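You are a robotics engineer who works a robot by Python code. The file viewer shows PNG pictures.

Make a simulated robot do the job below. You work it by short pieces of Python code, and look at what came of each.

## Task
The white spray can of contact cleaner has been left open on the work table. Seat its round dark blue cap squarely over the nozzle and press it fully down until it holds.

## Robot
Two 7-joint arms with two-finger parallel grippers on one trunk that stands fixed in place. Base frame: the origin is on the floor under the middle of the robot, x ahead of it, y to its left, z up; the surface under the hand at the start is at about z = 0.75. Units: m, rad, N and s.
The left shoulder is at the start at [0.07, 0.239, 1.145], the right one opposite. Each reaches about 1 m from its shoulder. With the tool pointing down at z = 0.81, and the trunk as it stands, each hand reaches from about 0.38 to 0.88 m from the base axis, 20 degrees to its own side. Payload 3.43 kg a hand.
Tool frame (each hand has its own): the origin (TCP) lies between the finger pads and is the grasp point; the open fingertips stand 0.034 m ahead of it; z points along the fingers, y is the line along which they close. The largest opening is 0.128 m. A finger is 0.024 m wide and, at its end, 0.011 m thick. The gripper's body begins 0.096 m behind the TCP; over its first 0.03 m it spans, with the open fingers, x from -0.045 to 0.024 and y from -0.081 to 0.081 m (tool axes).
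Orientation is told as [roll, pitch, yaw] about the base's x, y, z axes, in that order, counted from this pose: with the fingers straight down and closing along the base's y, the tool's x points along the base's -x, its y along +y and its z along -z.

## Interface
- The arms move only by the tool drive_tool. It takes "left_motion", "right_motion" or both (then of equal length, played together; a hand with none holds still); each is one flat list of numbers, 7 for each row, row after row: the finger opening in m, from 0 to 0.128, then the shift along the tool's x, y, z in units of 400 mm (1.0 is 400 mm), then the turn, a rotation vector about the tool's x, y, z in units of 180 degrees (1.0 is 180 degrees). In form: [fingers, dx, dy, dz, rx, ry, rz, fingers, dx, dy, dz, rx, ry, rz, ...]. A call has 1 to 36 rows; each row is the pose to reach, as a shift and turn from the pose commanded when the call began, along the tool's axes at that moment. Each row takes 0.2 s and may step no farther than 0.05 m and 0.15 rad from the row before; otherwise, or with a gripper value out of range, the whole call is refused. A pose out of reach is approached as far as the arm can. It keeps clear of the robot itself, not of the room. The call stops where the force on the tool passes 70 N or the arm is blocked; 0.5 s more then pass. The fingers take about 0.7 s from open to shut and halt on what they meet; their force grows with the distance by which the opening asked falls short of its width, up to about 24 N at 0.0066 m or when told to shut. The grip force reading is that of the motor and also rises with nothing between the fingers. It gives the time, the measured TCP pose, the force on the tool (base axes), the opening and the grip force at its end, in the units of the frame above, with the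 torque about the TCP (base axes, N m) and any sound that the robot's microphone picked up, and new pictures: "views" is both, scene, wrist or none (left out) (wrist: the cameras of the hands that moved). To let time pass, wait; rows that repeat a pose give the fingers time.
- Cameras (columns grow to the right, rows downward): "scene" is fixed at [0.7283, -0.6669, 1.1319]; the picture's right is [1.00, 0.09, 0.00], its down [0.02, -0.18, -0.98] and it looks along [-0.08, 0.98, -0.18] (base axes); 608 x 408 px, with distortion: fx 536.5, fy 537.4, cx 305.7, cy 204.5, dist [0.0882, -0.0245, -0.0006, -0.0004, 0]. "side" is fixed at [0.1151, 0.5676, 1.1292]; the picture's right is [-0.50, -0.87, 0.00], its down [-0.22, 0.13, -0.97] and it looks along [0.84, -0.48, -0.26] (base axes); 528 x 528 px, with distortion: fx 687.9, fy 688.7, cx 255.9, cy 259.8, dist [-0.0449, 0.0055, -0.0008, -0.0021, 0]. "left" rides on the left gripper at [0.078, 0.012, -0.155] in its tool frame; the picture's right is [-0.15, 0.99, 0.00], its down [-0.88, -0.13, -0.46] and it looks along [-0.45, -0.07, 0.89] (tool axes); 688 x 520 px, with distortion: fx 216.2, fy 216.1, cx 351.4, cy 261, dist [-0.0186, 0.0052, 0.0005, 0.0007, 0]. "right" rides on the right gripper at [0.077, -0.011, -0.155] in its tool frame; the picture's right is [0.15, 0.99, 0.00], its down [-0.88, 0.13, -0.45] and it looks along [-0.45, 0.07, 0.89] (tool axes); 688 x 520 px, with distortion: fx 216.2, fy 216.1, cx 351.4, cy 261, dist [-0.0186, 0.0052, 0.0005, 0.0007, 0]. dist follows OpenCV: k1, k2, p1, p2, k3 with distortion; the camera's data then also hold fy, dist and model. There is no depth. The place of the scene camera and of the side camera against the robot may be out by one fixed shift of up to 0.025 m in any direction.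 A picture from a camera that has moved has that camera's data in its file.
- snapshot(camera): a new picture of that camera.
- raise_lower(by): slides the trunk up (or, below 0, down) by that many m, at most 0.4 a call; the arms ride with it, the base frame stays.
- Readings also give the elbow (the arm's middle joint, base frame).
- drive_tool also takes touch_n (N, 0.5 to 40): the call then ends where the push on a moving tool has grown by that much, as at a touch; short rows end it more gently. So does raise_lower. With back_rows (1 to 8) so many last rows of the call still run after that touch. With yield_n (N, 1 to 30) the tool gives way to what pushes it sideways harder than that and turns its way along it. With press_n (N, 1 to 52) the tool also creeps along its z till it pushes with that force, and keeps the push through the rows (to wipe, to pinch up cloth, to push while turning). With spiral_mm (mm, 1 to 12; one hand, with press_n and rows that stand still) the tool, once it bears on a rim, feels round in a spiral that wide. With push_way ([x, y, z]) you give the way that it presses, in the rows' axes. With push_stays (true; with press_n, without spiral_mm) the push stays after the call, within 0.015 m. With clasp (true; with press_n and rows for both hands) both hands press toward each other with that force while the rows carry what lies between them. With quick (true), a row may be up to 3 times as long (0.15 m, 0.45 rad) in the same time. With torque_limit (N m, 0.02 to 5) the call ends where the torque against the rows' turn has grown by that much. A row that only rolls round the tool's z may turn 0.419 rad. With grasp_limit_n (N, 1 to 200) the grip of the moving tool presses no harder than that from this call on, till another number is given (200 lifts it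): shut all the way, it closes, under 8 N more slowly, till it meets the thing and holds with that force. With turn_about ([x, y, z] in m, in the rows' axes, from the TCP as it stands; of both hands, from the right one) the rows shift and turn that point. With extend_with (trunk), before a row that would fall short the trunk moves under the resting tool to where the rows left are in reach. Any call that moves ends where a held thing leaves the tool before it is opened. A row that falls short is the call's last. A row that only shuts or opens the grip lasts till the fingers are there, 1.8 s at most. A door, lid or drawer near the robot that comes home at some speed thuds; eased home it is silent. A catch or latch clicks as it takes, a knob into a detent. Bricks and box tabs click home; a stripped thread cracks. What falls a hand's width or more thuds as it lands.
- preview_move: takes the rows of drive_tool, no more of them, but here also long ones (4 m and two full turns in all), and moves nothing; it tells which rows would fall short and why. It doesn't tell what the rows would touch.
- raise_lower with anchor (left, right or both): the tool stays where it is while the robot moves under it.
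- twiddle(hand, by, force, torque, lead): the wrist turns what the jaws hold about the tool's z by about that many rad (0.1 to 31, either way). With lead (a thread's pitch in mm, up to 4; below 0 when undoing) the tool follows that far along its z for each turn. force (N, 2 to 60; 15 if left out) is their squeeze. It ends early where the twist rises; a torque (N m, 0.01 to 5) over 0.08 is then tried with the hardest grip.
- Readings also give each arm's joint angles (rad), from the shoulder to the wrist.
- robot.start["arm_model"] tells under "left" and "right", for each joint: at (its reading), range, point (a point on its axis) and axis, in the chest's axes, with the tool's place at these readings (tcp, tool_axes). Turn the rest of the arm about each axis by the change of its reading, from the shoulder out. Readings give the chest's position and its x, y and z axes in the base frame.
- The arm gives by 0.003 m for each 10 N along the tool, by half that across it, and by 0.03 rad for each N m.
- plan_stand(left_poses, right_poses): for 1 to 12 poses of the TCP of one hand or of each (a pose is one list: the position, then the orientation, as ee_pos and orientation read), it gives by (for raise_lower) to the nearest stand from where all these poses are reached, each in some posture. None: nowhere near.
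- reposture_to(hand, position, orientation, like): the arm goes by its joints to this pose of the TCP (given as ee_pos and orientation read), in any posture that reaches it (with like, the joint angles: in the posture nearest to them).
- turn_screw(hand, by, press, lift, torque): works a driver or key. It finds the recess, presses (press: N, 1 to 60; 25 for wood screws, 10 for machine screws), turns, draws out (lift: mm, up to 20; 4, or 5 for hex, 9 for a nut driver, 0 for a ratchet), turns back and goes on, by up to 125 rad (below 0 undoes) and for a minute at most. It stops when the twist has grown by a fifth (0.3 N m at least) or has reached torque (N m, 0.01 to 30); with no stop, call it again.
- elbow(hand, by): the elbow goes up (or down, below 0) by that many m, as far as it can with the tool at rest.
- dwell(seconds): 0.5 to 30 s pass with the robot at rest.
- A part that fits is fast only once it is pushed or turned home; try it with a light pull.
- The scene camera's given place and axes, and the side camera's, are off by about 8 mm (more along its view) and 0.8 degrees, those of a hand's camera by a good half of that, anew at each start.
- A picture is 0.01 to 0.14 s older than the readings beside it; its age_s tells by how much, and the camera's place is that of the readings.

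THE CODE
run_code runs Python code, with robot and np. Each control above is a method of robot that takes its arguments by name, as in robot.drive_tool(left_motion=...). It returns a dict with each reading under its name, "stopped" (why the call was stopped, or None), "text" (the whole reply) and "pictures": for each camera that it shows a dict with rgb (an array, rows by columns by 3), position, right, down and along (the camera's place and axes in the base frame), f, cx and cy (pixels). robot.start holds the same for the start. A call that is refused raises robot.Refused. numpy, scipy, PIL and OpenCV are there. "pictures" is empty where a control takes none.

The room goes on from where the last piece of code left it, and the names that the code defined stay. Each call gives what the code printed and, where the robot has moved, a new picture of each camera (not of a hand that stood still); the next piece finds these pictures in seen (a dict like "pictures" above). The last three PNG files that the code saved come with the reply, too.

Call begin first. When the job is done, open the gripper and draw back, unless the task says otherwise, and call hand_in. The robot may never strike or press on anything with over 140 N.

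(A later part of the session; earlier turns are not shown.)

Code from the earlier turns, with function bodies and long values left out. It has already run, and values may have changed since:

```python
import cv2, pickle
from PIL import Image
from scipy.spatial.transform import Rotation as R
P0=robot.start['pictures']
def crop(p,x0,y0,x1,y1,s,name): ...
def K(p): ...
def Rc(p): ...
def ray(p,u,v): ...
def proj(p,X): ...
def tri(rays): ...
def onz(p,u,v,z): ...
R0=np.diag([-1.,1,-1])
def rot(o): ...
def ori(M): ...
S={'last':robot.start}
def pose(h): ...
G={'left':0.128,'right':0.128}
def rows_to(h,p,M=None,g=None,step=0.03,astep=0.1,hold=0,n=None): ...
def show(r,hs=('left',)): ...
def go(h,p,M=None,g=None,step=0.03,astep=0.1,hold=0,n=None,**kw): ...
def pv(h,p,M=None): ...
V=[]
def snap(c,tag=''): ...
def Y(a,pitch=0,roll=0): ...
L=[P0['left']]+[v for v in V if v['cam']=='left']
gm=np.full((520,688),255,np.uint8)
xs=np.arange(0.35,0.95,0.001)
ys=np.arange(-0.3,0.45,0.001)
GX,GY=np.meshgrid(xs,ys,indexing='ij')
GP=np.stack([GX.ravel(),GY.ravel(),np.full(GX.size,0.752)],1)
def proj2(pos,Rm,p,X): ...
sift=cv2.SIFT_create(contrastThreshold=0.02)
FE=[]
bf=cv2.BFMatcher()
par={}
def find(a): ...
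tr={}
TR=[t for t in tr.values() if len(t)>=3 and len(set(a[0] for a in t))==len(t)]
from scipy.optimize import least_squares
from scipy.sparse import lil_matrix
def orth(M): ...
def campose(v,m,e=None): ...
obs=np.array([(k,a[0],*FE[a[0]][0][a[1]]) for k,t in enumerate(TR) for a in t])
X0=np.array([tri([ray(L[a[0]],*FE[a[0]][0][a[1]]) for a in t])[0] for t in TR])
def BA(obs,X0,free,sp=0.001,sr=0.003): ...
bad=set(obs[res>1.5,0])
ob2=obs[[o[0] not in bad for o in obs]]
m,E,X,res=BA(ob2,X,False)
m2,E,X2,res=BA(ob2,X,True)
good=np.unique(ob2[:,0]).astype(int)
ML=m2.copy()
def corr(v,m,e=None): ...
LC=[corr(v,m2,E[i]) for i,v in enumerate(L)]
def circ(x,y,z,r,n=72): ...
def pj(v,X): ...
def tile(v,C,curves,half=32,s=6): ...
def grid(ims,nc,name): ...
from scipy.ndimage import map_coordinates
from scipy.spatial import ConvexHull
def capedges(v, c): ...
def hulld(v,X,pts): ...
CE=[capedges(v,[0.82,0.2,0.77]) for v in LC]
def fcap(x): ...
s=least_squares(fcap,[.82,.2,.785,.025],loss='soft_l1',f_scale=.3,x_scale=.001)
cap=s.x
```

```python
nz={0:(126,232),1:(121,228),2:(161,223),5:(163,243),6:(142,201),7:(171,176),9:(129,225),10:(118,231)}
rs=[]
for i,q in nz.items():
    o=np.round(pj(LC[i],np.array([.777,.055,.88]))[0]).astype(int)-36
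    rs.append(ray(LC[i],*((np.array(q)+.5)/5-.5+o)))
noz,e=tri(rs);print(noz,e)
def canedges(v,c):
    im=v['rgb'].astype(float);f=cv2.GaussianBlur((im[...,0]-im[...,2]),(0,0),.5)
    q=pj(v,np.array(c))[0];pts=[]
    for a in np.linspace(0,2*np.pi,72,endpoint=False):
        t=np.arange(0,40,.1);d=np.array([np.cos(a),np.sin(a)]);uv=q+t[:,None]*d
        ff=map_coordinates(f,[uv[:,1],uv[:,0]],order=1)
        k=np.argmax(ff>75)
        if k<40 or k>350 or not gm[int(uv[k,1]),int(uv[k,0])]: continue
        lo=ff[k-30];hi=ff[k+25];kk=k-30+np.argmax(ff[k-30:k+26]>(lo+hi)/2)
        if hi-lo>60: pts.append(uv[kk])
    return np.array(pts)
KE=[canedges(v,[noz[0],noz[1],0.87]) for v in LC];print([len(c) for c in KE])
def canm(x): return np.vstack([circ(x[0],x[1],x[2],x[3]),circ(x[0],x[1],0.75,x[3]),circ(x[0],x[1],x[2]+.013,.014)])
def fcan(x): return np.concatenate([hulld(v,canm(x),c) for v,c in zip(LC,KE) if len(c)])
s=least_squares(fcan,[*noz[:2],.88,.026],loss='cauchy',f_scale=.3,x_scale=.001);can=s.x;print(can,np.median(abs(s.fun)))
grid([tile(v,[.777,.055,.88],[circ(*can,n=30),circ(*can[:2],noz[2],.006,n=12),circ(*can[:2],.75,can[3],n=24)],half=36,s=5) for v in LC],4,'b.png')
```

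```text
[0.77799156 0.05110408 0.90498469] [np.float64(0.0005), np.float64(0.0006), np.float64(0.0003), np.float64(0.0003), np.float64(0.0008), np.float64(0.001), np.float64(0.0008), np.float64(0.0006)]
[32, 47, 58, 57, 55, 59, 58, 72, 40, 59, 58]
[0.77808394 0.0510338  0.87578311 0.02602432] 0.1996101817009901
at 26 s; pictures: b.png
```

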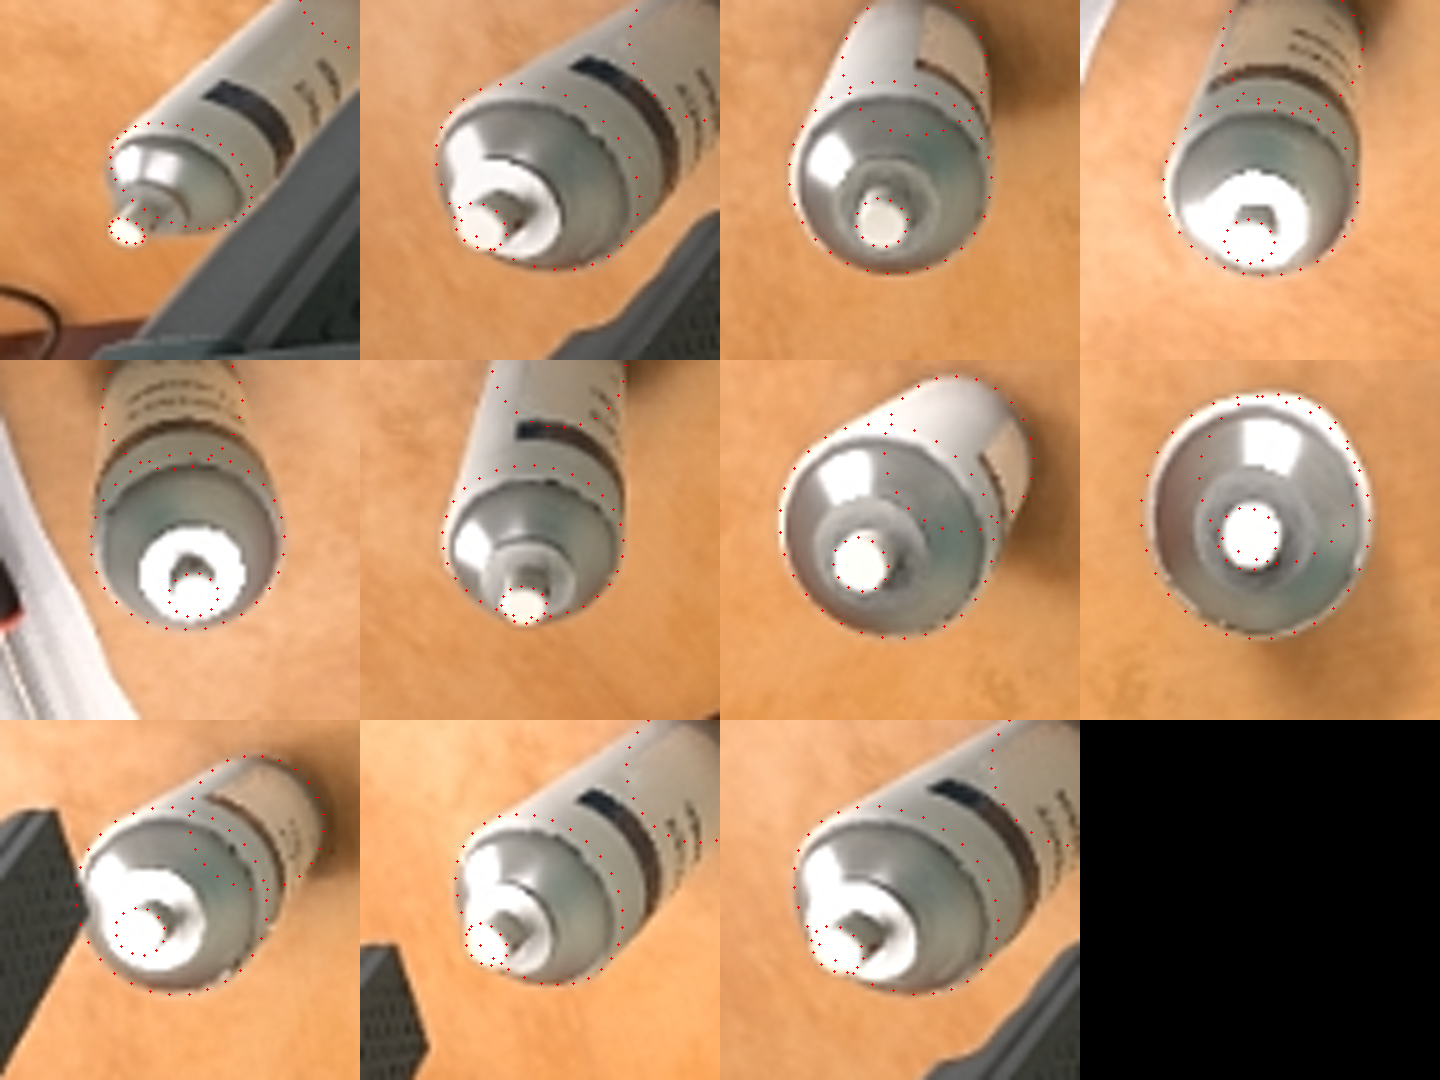

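```python
tm=np.mean([v['pose'][1].T@(v['position']-v['pose'][0]) for v in L],0)
Rm_=R.from_matrix([v['pose'][1].T@orth(Rc(v)).T for v in L]).mean().as_matrix()
print(tm)
def tcp_cam(v):
    M=orth(Rc(v)).T@Rm_.T; return np.array(v['position'])-M@tm,M
def rel(h,d,rv=(0,0,0),g=None,n=None,hold=2,step=0.02,**kw):
    # d, rv in base axes, for tool at yaw 0 pointing down
    if g is not None:G[h]=g
    d=R0.T@np.array(d,float);rv=R0.T@np.array(rv,float)
    if n is None:n=int(max(1,np.ceil(np.linalg.norm(d)/step),np.ceil(np.linalg.norm(rv)/.1)))
    out=[]
    for i in list(range(1,n+1))+[n]*hold: out+=[G[h]]+list(d*i/n/.4)+list(rv*i/n/np.pi)
    r=robot.drive_tool(**{h+'_motion':[float(x) for x in out]},**kw);S['last']=r;show(r,(h,));return r
def look():
    v=snap('left');p,M=tcp_cam(v);print('cam-derived tcp',p.round(4),ori(M).round(4));return v,p,M
v,p,M=look()
r=rel('left',np.array([cap[0],cap[1],0.90])-p,-ori(M),g=0.085); v,p,M=look(); A=[v]
r=rel('left',[0,0,-0.06]); v,p,M=look(); A.append(v)
for v in A:
    w=corr(v,ML);c=np.zeros((0,2))
    print(pj(w,np.array([*cap[:2],.782])))
grid([tile(corr(v,ML),[*cap[:2],.78],[circ(*cap,n=36)],half=80,s=4) for v in A],2,'a.png')
```

```text
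[ 0.0774578   0.01151534 -0.15505672]
cam-derived tcp [0.78   0.1994 0.9809] [-0.0022  0.0007 -0.0007]
stopped: None t 27.7
left [0.8208, 0.1979, 0.8976] [-0.003, -0.001, -0.002] F [0.3, -0.4, 0.8] T [0.01, 0.0, -0.02] w 0.085 gf 0.1
cam-derived tcp [0.8208 0.1977 0.8963] [-0.0027 -0.0035 -0.0012]
stopped: None t 28.9
left [0.821, 0.1974, 0.839] [-0.003, -0.003, -0.002] F [0.2, -0.1, 0.3] T [-0.02, 0.0, 0.0] w 0.085 gf 0.1
cam-derived tcp [0.8203 0.1985 0.8393] [-0.0017 -0.0039 -0.0001]
[[349.81320899 222.84129858]]
[[348.69828621 239.66867674]]
at 29 s; pictures: scene, left, side, a.png
```

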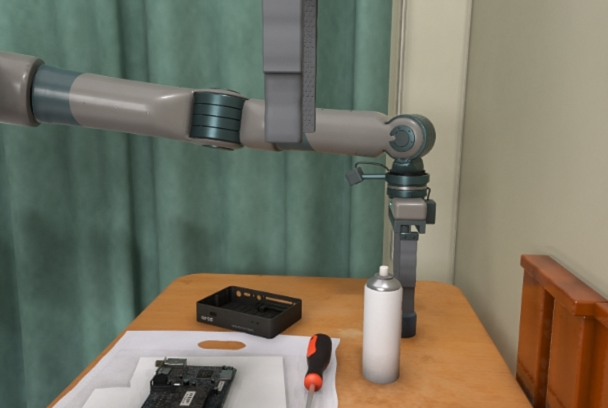

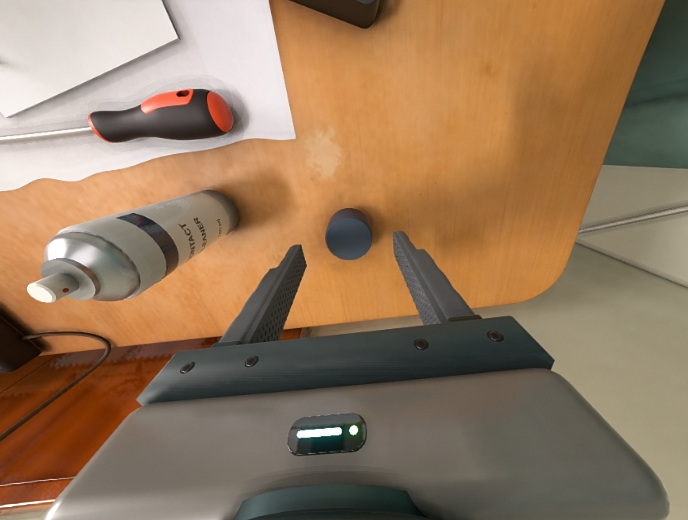

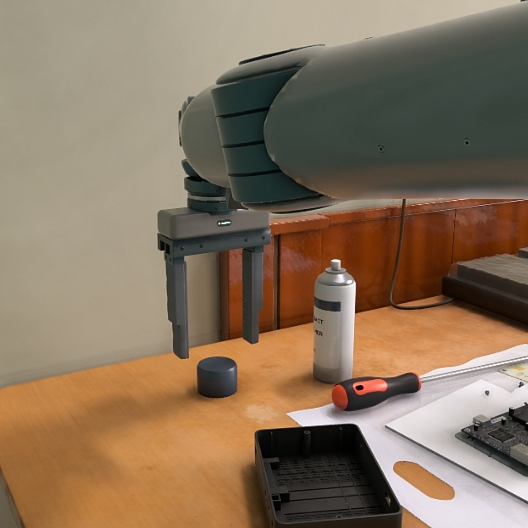

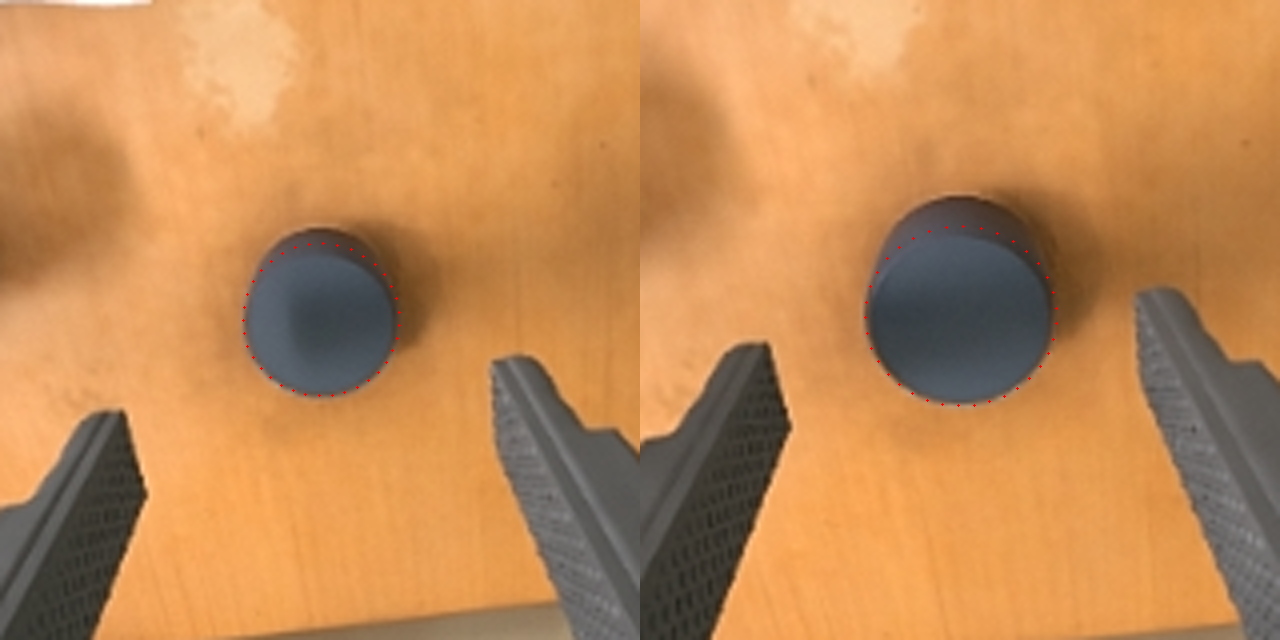

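```python
r=rel('left',[-0.001,0.0018,-0.046],[0.002,0.003,0],g=0.075,touch_n=6); v,p,M=look(); A.append(v)
w=corr(v,ML)
def tips(p,M,g): return np.array([p+M@np.array([sx*.012,sy*g/2,.034]) for sx in(-1,1) for sy in(-1,1)])
grid([tile(w,[*cap[:2],.78],[circ(*cap,n=36),tips(p,M,.075)],half=70,s=6)],1,'a.png')
q=snap('side');crop(q,160,310,280,410,8,'b.png')
```

```text
stopped: None t 32.1
left [0.8204, 0.2013, 0.7929] [-0.003, -0.003, 0.0] F [0.3, -1.1, 0.6] T [0.0, -0.02, -0.03] w 0.0751 gf 0.0
cam-derived tcp [0.82   0.2011 0.7927] [ 0.0005 -0.0051  0.0013]
at 32 s; pictures: scene, left, side, a.png, b.png
```

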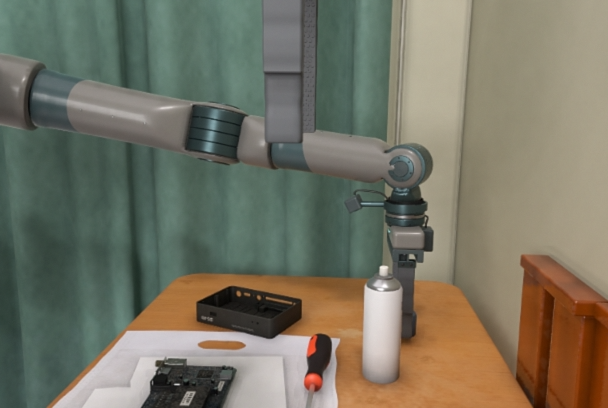

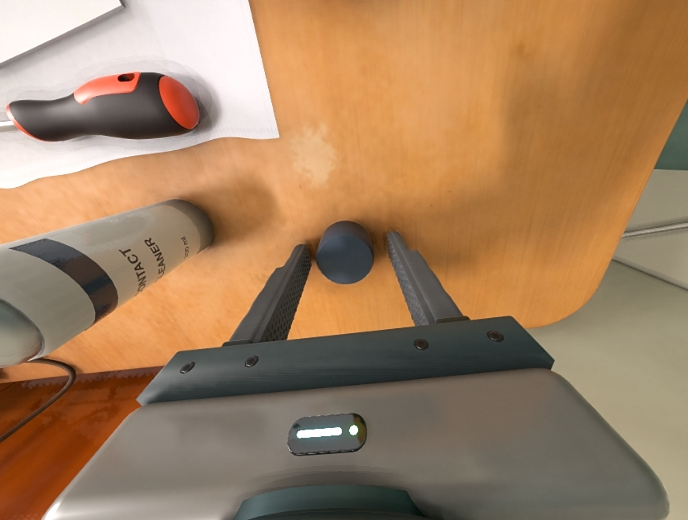

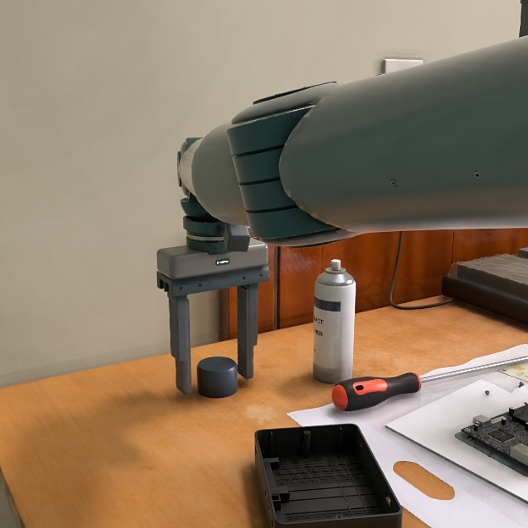

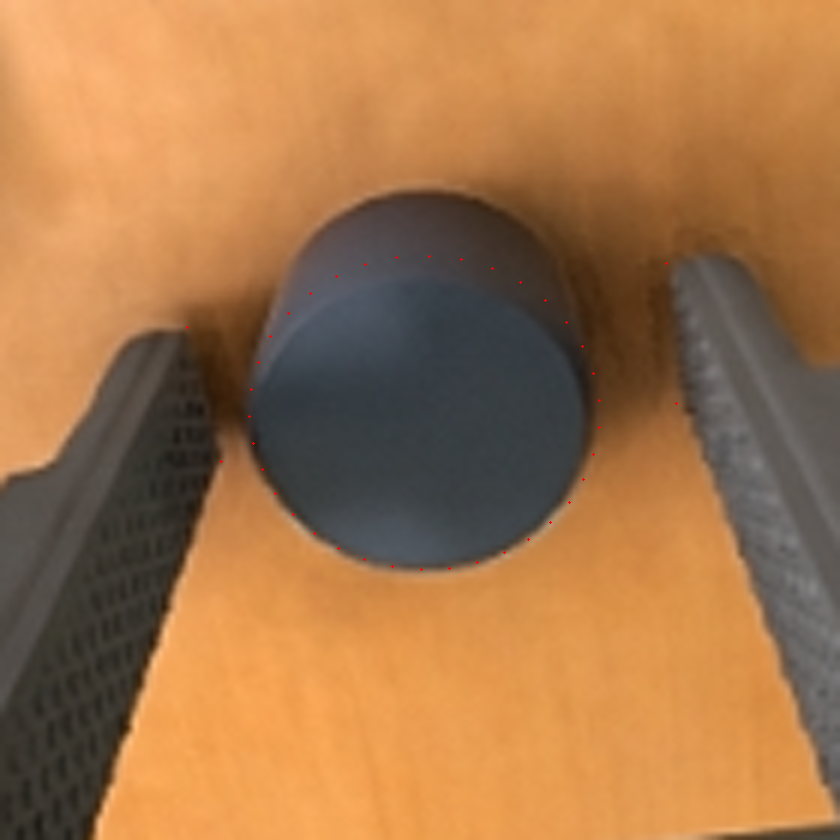

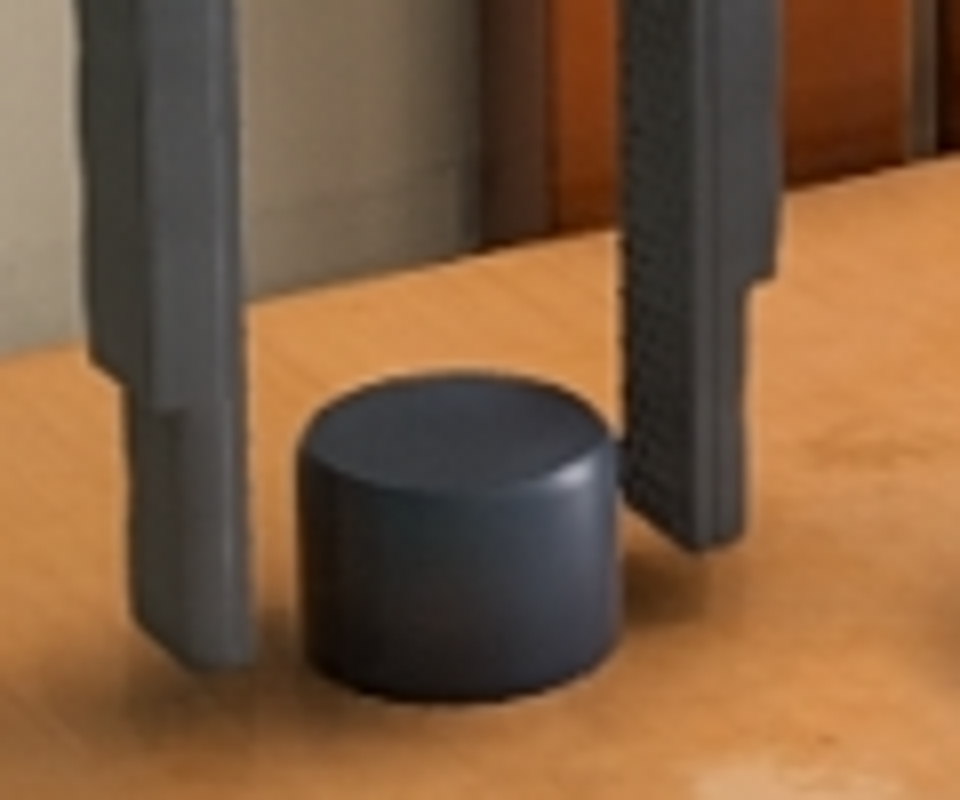

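```python
r=rel('left',[-0.0003,-0.0015,0],[0,0.003,0],g=0.06); v,p,M=look()
r=rel('left',[0,0,0],g=0.0,grasp_limit_n=22); v,pg,Mg=look(); vg=v; print(r['text'][:600])
r=rel('left',[0,0,0.04],step=0.01); v,p,M=look(); vl=v
grid([tile(corr(u,ML),tcp_cam(u)[0]+[0,0,-.012],[],half=60,s=6) for u in(vg,vl)],2,'a.png')
q=snap('side');crop(q,160,290,280,410,7,'b.png')
```

```text
stopped: None t 32.9
left [0.82, 0.2009, 0.7933] [-0.002, 0.006, -0.001] F [0.7, 0.2, 0.4] T [0.02, -0.01, 0.02] w 0.0603 gf 0.0
cam-derived tcp [0.8199 0.1995 0.7929] [-0.0019  0.0063  0.0006]
stopped: None t 33.8
left [0.8195, 0.1997, 0.7928] [0.0, 0.006, -0.001] F [-1.1, -0.6, -0.5] T [-0.02, 0.0, -0.02] w 0.0503 gf 24.4
cam-derived tcp [0.8193 0.2    0.7927] [-0.0004  0.0074  0.0002]
clock: 33.8
left_ee_pos: [0.8195, 0.1997, 0.7928]
left_orientation: [0.0, 0.006, -0.001]
left_wrist_force: [-1.1, -0.6, -0.5]
left_mean force: [-0.24, 0.26, 0.03]
left_torque: [-0.02, 0.0, -0.02]
left_grip_width: 0.0503
left_finger_force: 24.4
left_joint angles: [1.372, 0.173, -1.393, 0.517, 1.351, -1.471, 0.337]
left_elbow: [0.491, 0.2789, 1.0761]
right_ee_pos: [0.6824, -0.2381, 1.1341]
right_orientation: [-0.002, 0.003, 0.0]
right_wrist_force: [-0.3, 0.3, -0.2]
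right_mean force: [0.16, -0.04, 0.02]
right_torque: [0.02, -0.05, 0.0]
right_grip_width: 0.1279
right_finger_force: 0.1
right_joint 
stopped: None t 35.1
left [0.8193, 0.1993, 0.8334] [0.0, 0.006, -0.001] F [0.2, 0.5, 0.6] T [-0.01, -0.02, 0.03] w 0.0503 gf 24.1
cam-derived tcp [0.8197 0.1981 0.8338] [-0.0014  0.0084 -0.0002]
at 35 s; pictures: scene, left, side, a.png, b.png
```

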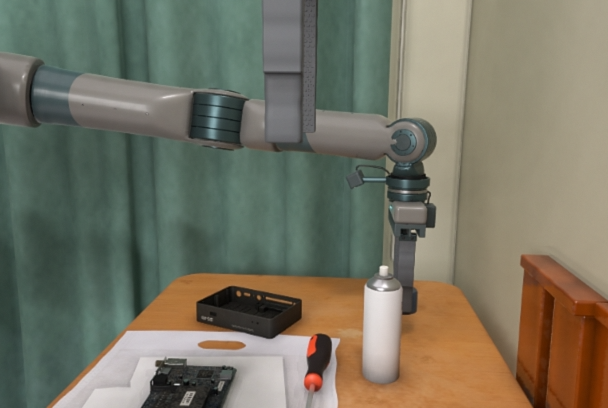

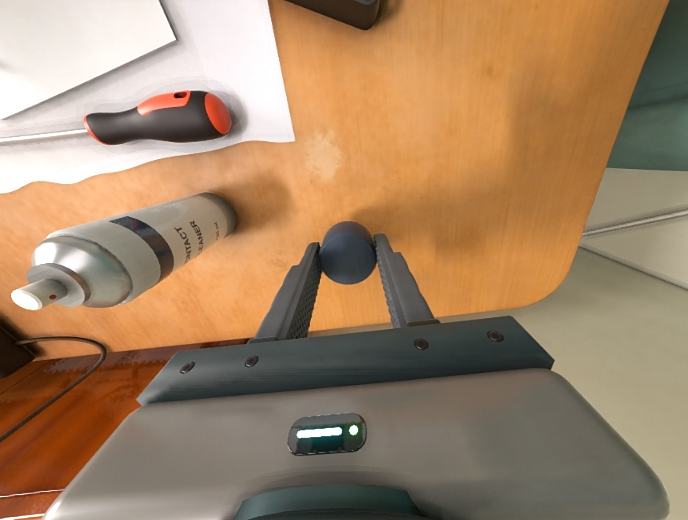

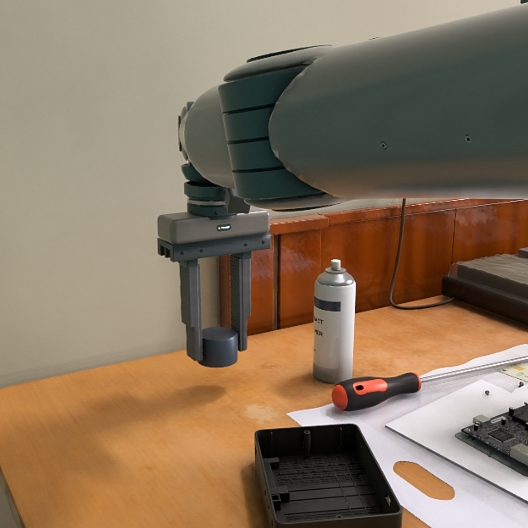

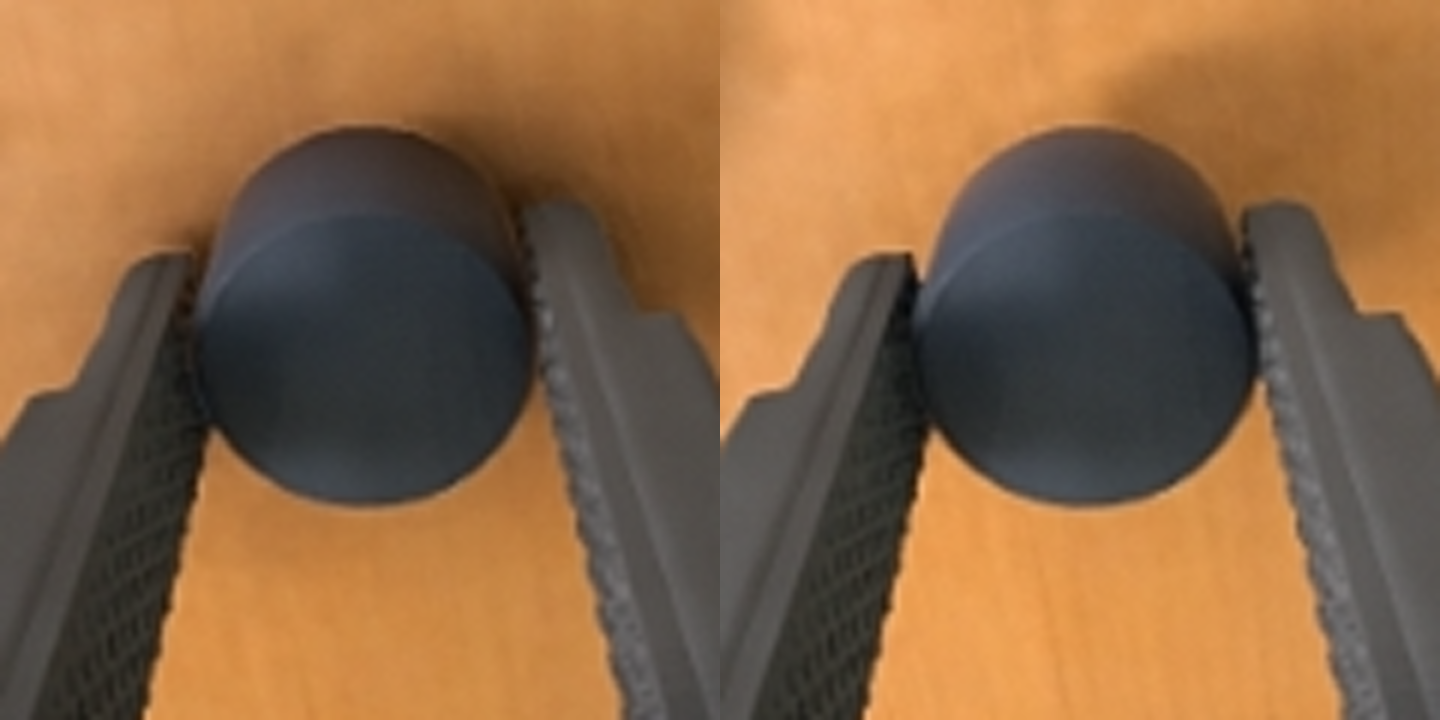

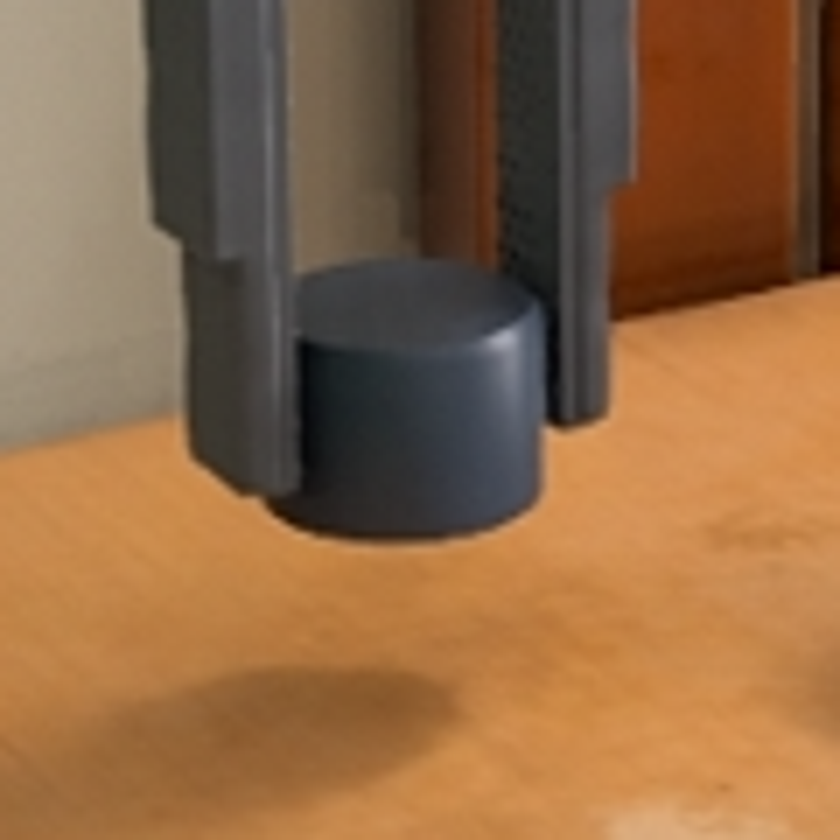

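```python
capT=Mg.T@(np.array([cap[0],cap[1],0.75])-pg); print(capT)
r=rel('left',[0,0,0.975-0.8336],step=0.03,hold=0)
r=rel('left',[can[0]-cap[0],can[1]-cap[1]+0.001,0],step=0.025); v,p,M=look()
print('cap bottom centre',p+M@capT)
def views(n='a.png'):
    a=snap('scene');b=snap('side')
    ia=cv2.resize(a['rgb'][215:315,345:425],None,fx=9,fy=9,interpolation=cv2.INTER_CUBIC)
    ib=cv2.resize(b['rgb'][205:305,295:375],None,fx=9,fy=9,interpolation=cv2.INTER_CUBIC)
    Image.fromarray(np.hstack([ia,ib])).save(n);return a,b
a,b=views()
```

```text
[-0.00074857 -0.0001559   0.04267432]
stopped: None t 36.7
left [0.8209, 0.2015, 0.9753] [0.005, 0.005, 0.0] F [0.9, -0.5, 0.4] T [-0.01, -0.05, -0.02] w 0.0503 gf 24.0
stopped: None t 39.7
left [0.7806, 0.0526, 0.9751] [0.005, 0.005, 0.0] F [-0.5, -0.4, -0.2] T [0.02, 0.01, 0.01] w 0.0503 gf 23.6
cam-derived tcp [0.7808 0.052  0.9747] [0.0021 0.0033 0.0003]
cap bottom centre [0.78136    0.05196064 0.93198954]
at 40 s; pictures: scene, left, side, a.png
```

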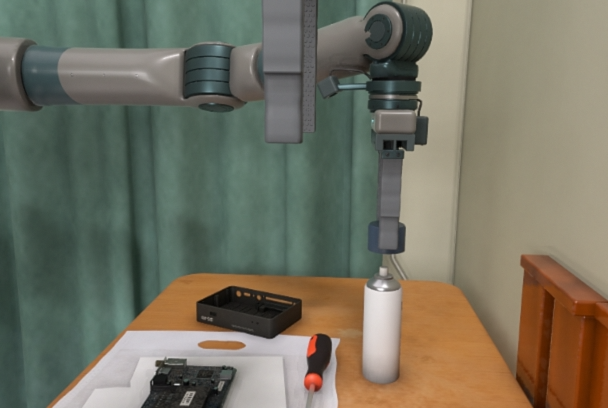

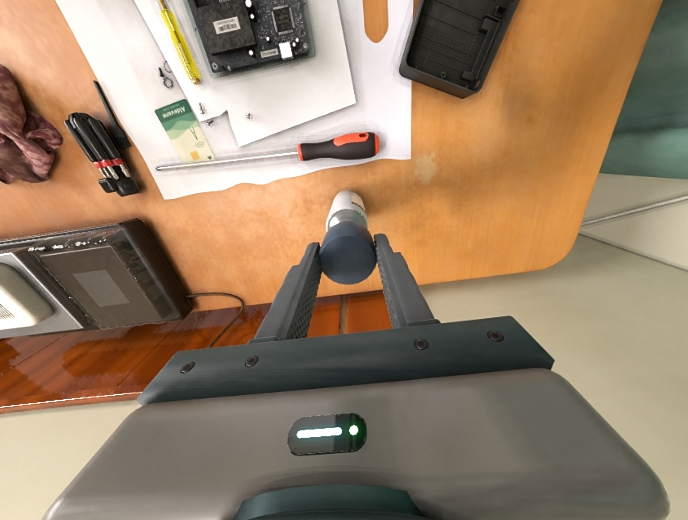

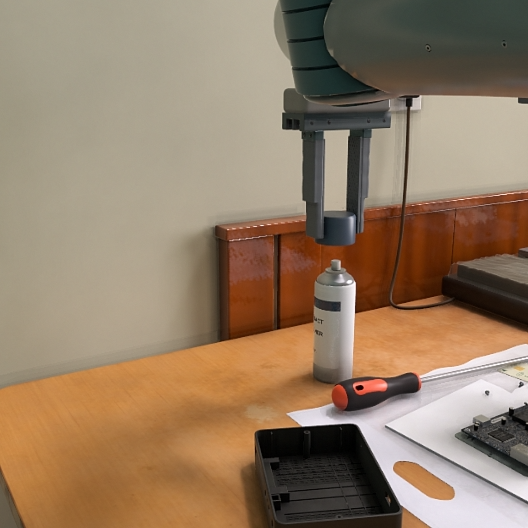

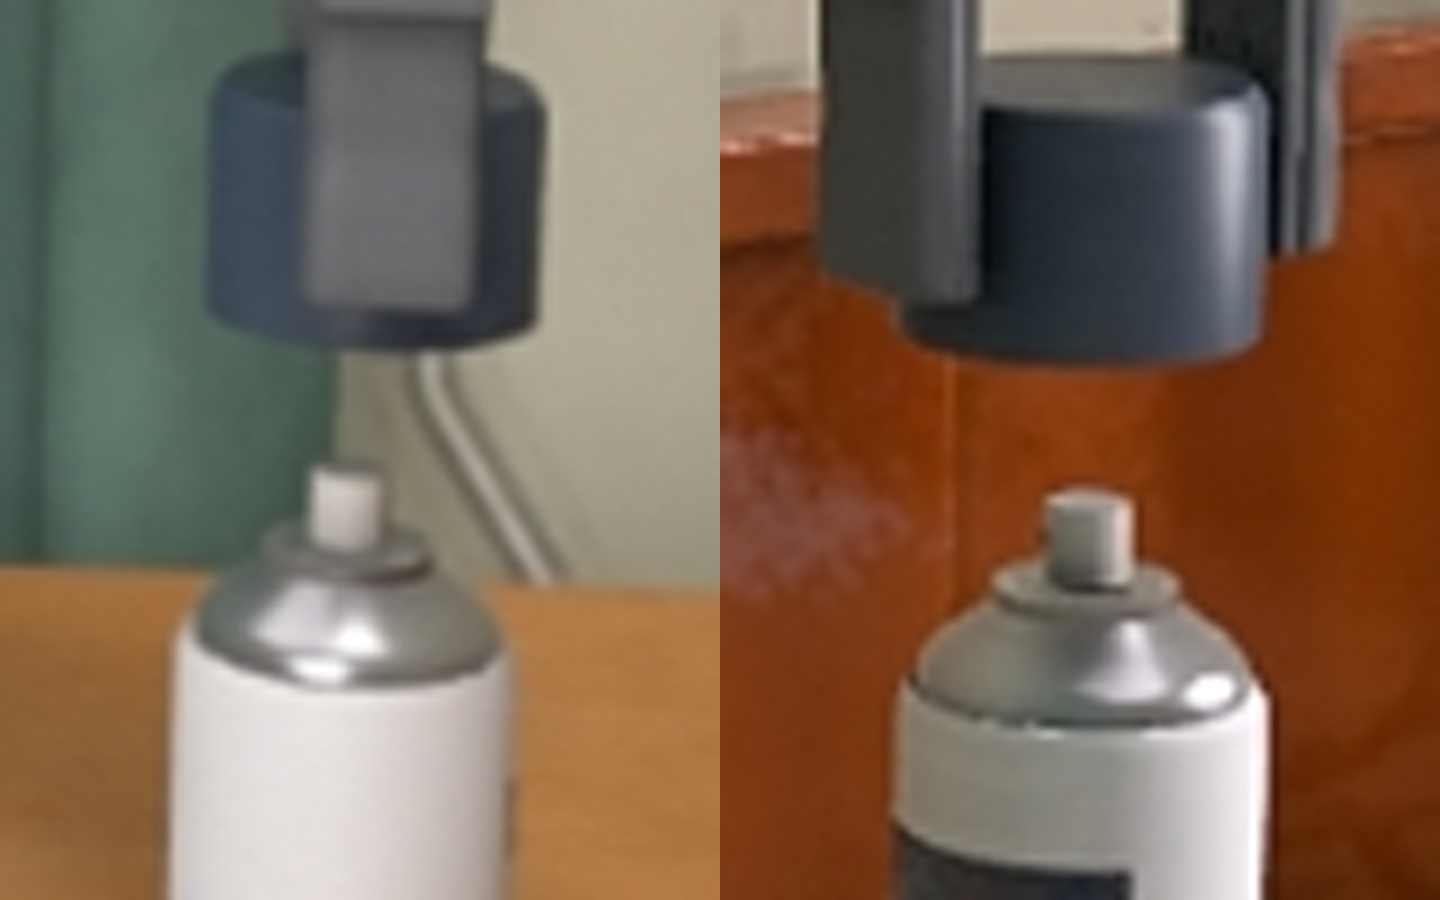

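```python
r=rel('left',[-0.0030,-0.0006,-0.012],[-0.003,0.002,0],touch_n=3); v,p,M=look(); print('cap bottom centre',p+M@capT)
r=rel('left',[0,0,-0.024],step=0.006,touch_n=3); v,p,M=look(); print('cap bottom centre',p+M@capT)
a,b=views()
grid([tile(corr(v,ML),p+[0,0,-.04],[circ(*can,n=40),circ(*(p+M@capT),.0252,n=40)],half=50,s=8)],1,'b.png')
```

```text
stopped: None t 40.8
left [0.777, 0.0521, 0.963] [0.005, 0.003, 0.0] F [0.8, 0.1, -0.4] T [-0.03, -0.02, 0.01] w 0.0503 gf 24.2
cam-derived tcp [0.7763 0.052  0.9632] [ 0.0025  0.005  -0.0011]
cap bottom centre [0.77680237 0.05193941 0.92055104]
stopped: None t 42.3
left [0.7758, 0.0504, 0.9399] [0.005, 0.005, 0.0] F [-0.5, 0.2, 0.0] T [0.04, 0.01, -0.03] w 0.0503 gf 24.4
cam-derived tcp [0.7764 0.0514 0.9391] [0.0018 0.0065 0.0009]
cap bottom centre [0.77683351 0.05134525 0.89644616]
at 42 s; pictures: scene, left, side, a.png, b.png
```

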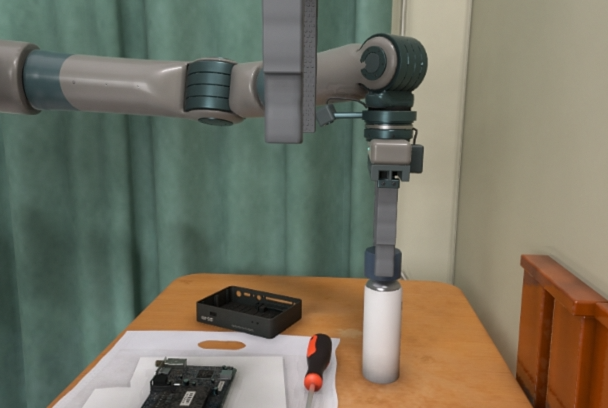

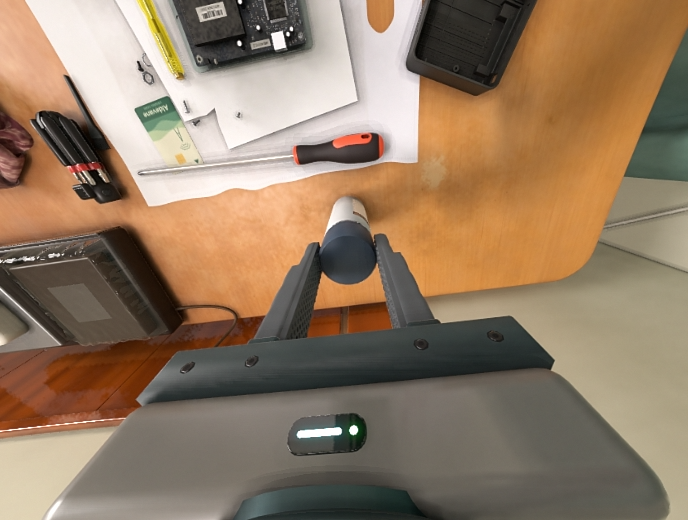

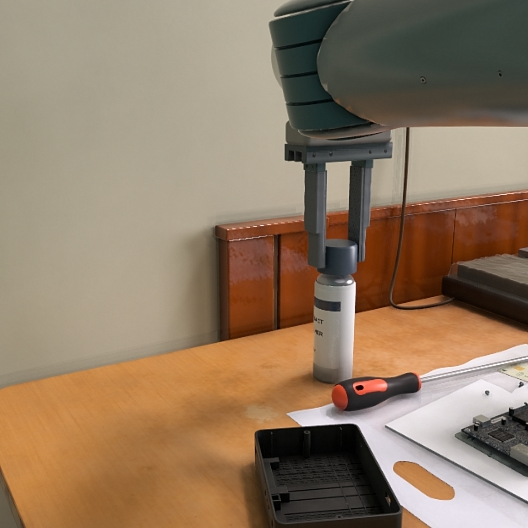

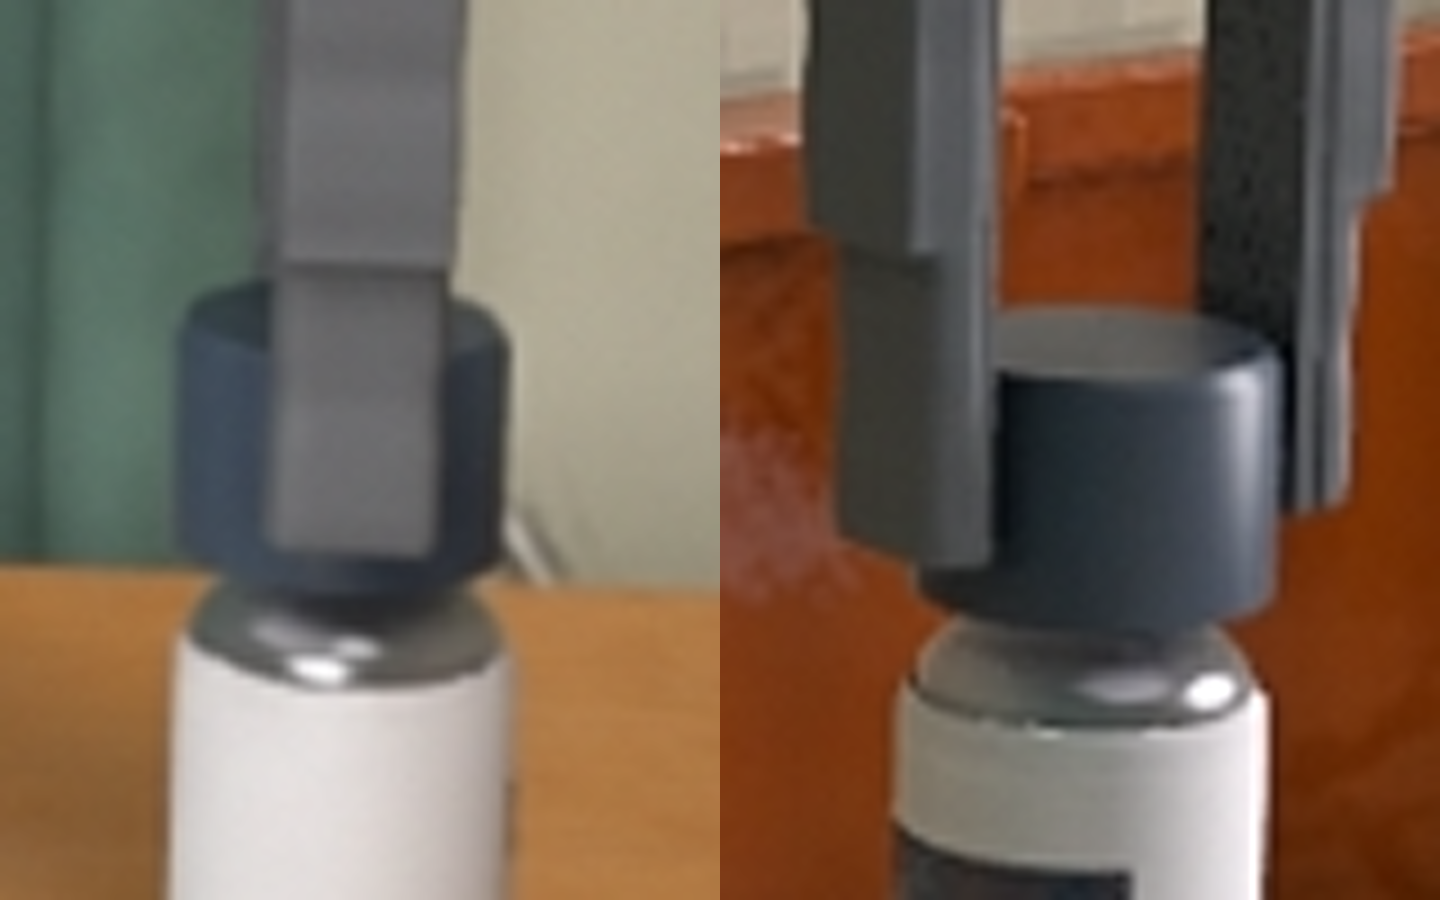

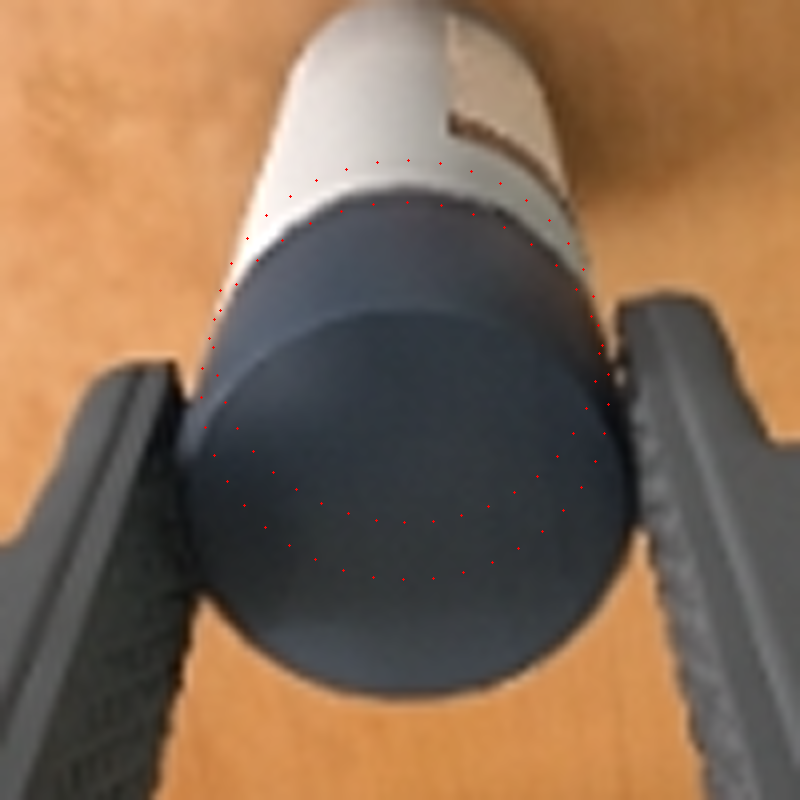

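```python
r=rel('left',[0.0012,0.0010,0],[-0.002,0,0]); 
r=rel('left',[0,0,-0.007],step=0.002,touch_n=3); v,p,M=look(); print('cap bottom centre',p+M@capT)
a,b=views()
```

```text
stopped: None t 43.0
left [0.776, 0.0521, 0.9393] [0.005, 0.005, 0.0] F [0.6, -0.6, -0.7] T [-0.01, -0.01, 0.04] w 0.0503 gf 24.3
stopped: None t 44.4
left [0.7759, 0.0523, 0.9327] [0.005, 0.003, 0.0] F [0.4, -0.2, -0.4] T [0.01, 0.0, -0.01] w 0.0503 gf 24.4
cam-derived tcp [0.7771 0.0505 0.9328] [ 0.0015  0.0044 -0.0002]
cap bottom centre [0.77763706 0.05041497 0.89011068]
at 44 s; pictures: scene, left, side, a.png
```

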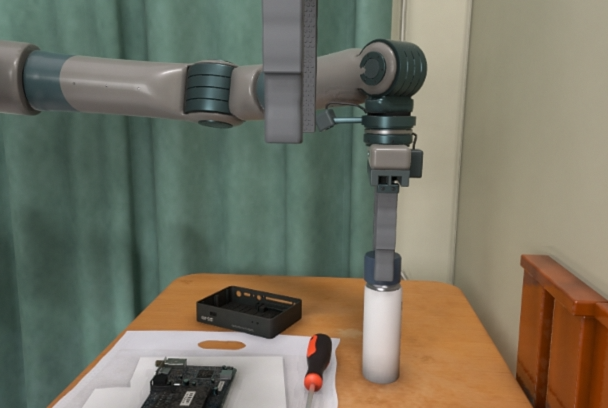

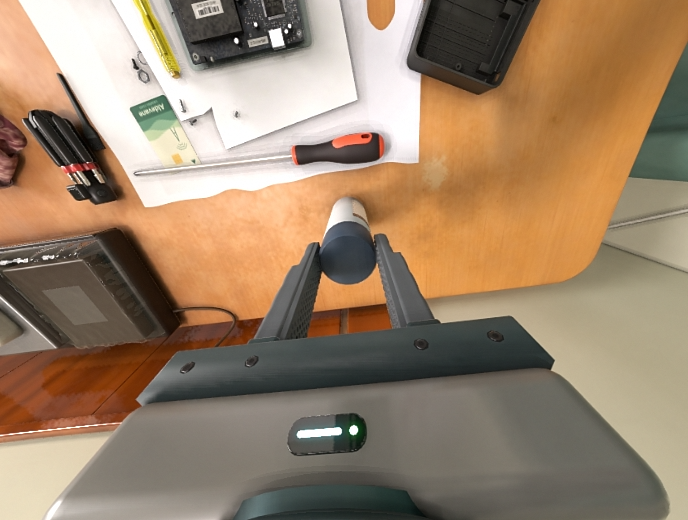

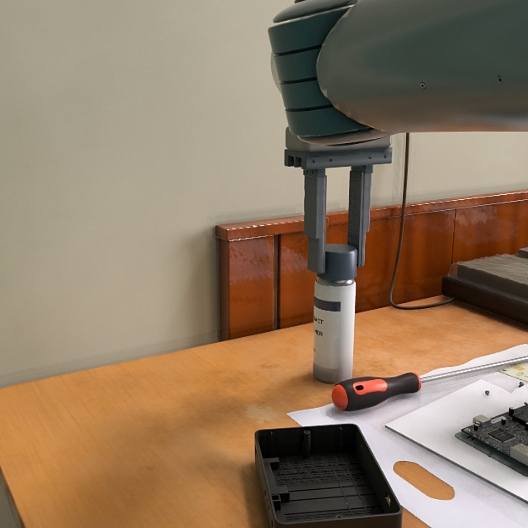

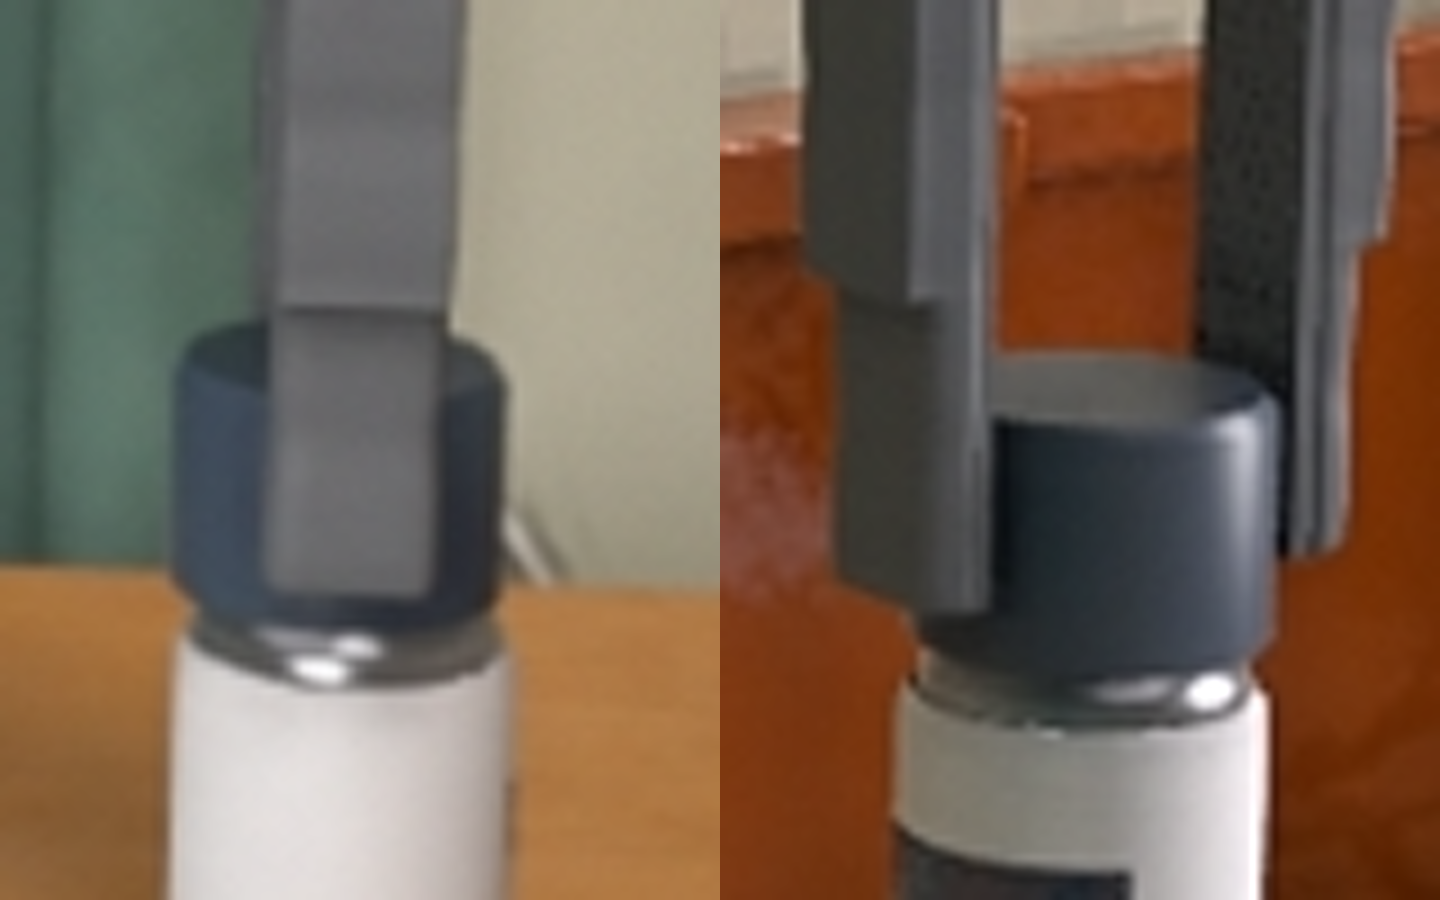

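```python
r=rel('left',[0.0014,0.0007,0],hold=3); v,p,M=look(); print('cap bottom centre',p+M@capT)
a,b=views()
```

```text
stopped: None t 45.3
left [0.7795, 0.052, 0.932] [0.005, 0.005, 0.0] F [-0.4, 0.6, 0.6] T [-0.02, 0.03, -0.02] w 0.0503 gf 23.8
cam-derived tcp [0.7776 0.0531 0.9327] [ 0.0039  0.0062 -0.0007]
cap bottom centre [0.7780638  0.05314172 0.89004131]
at 45 s; pictures: scene, side, a.png
```

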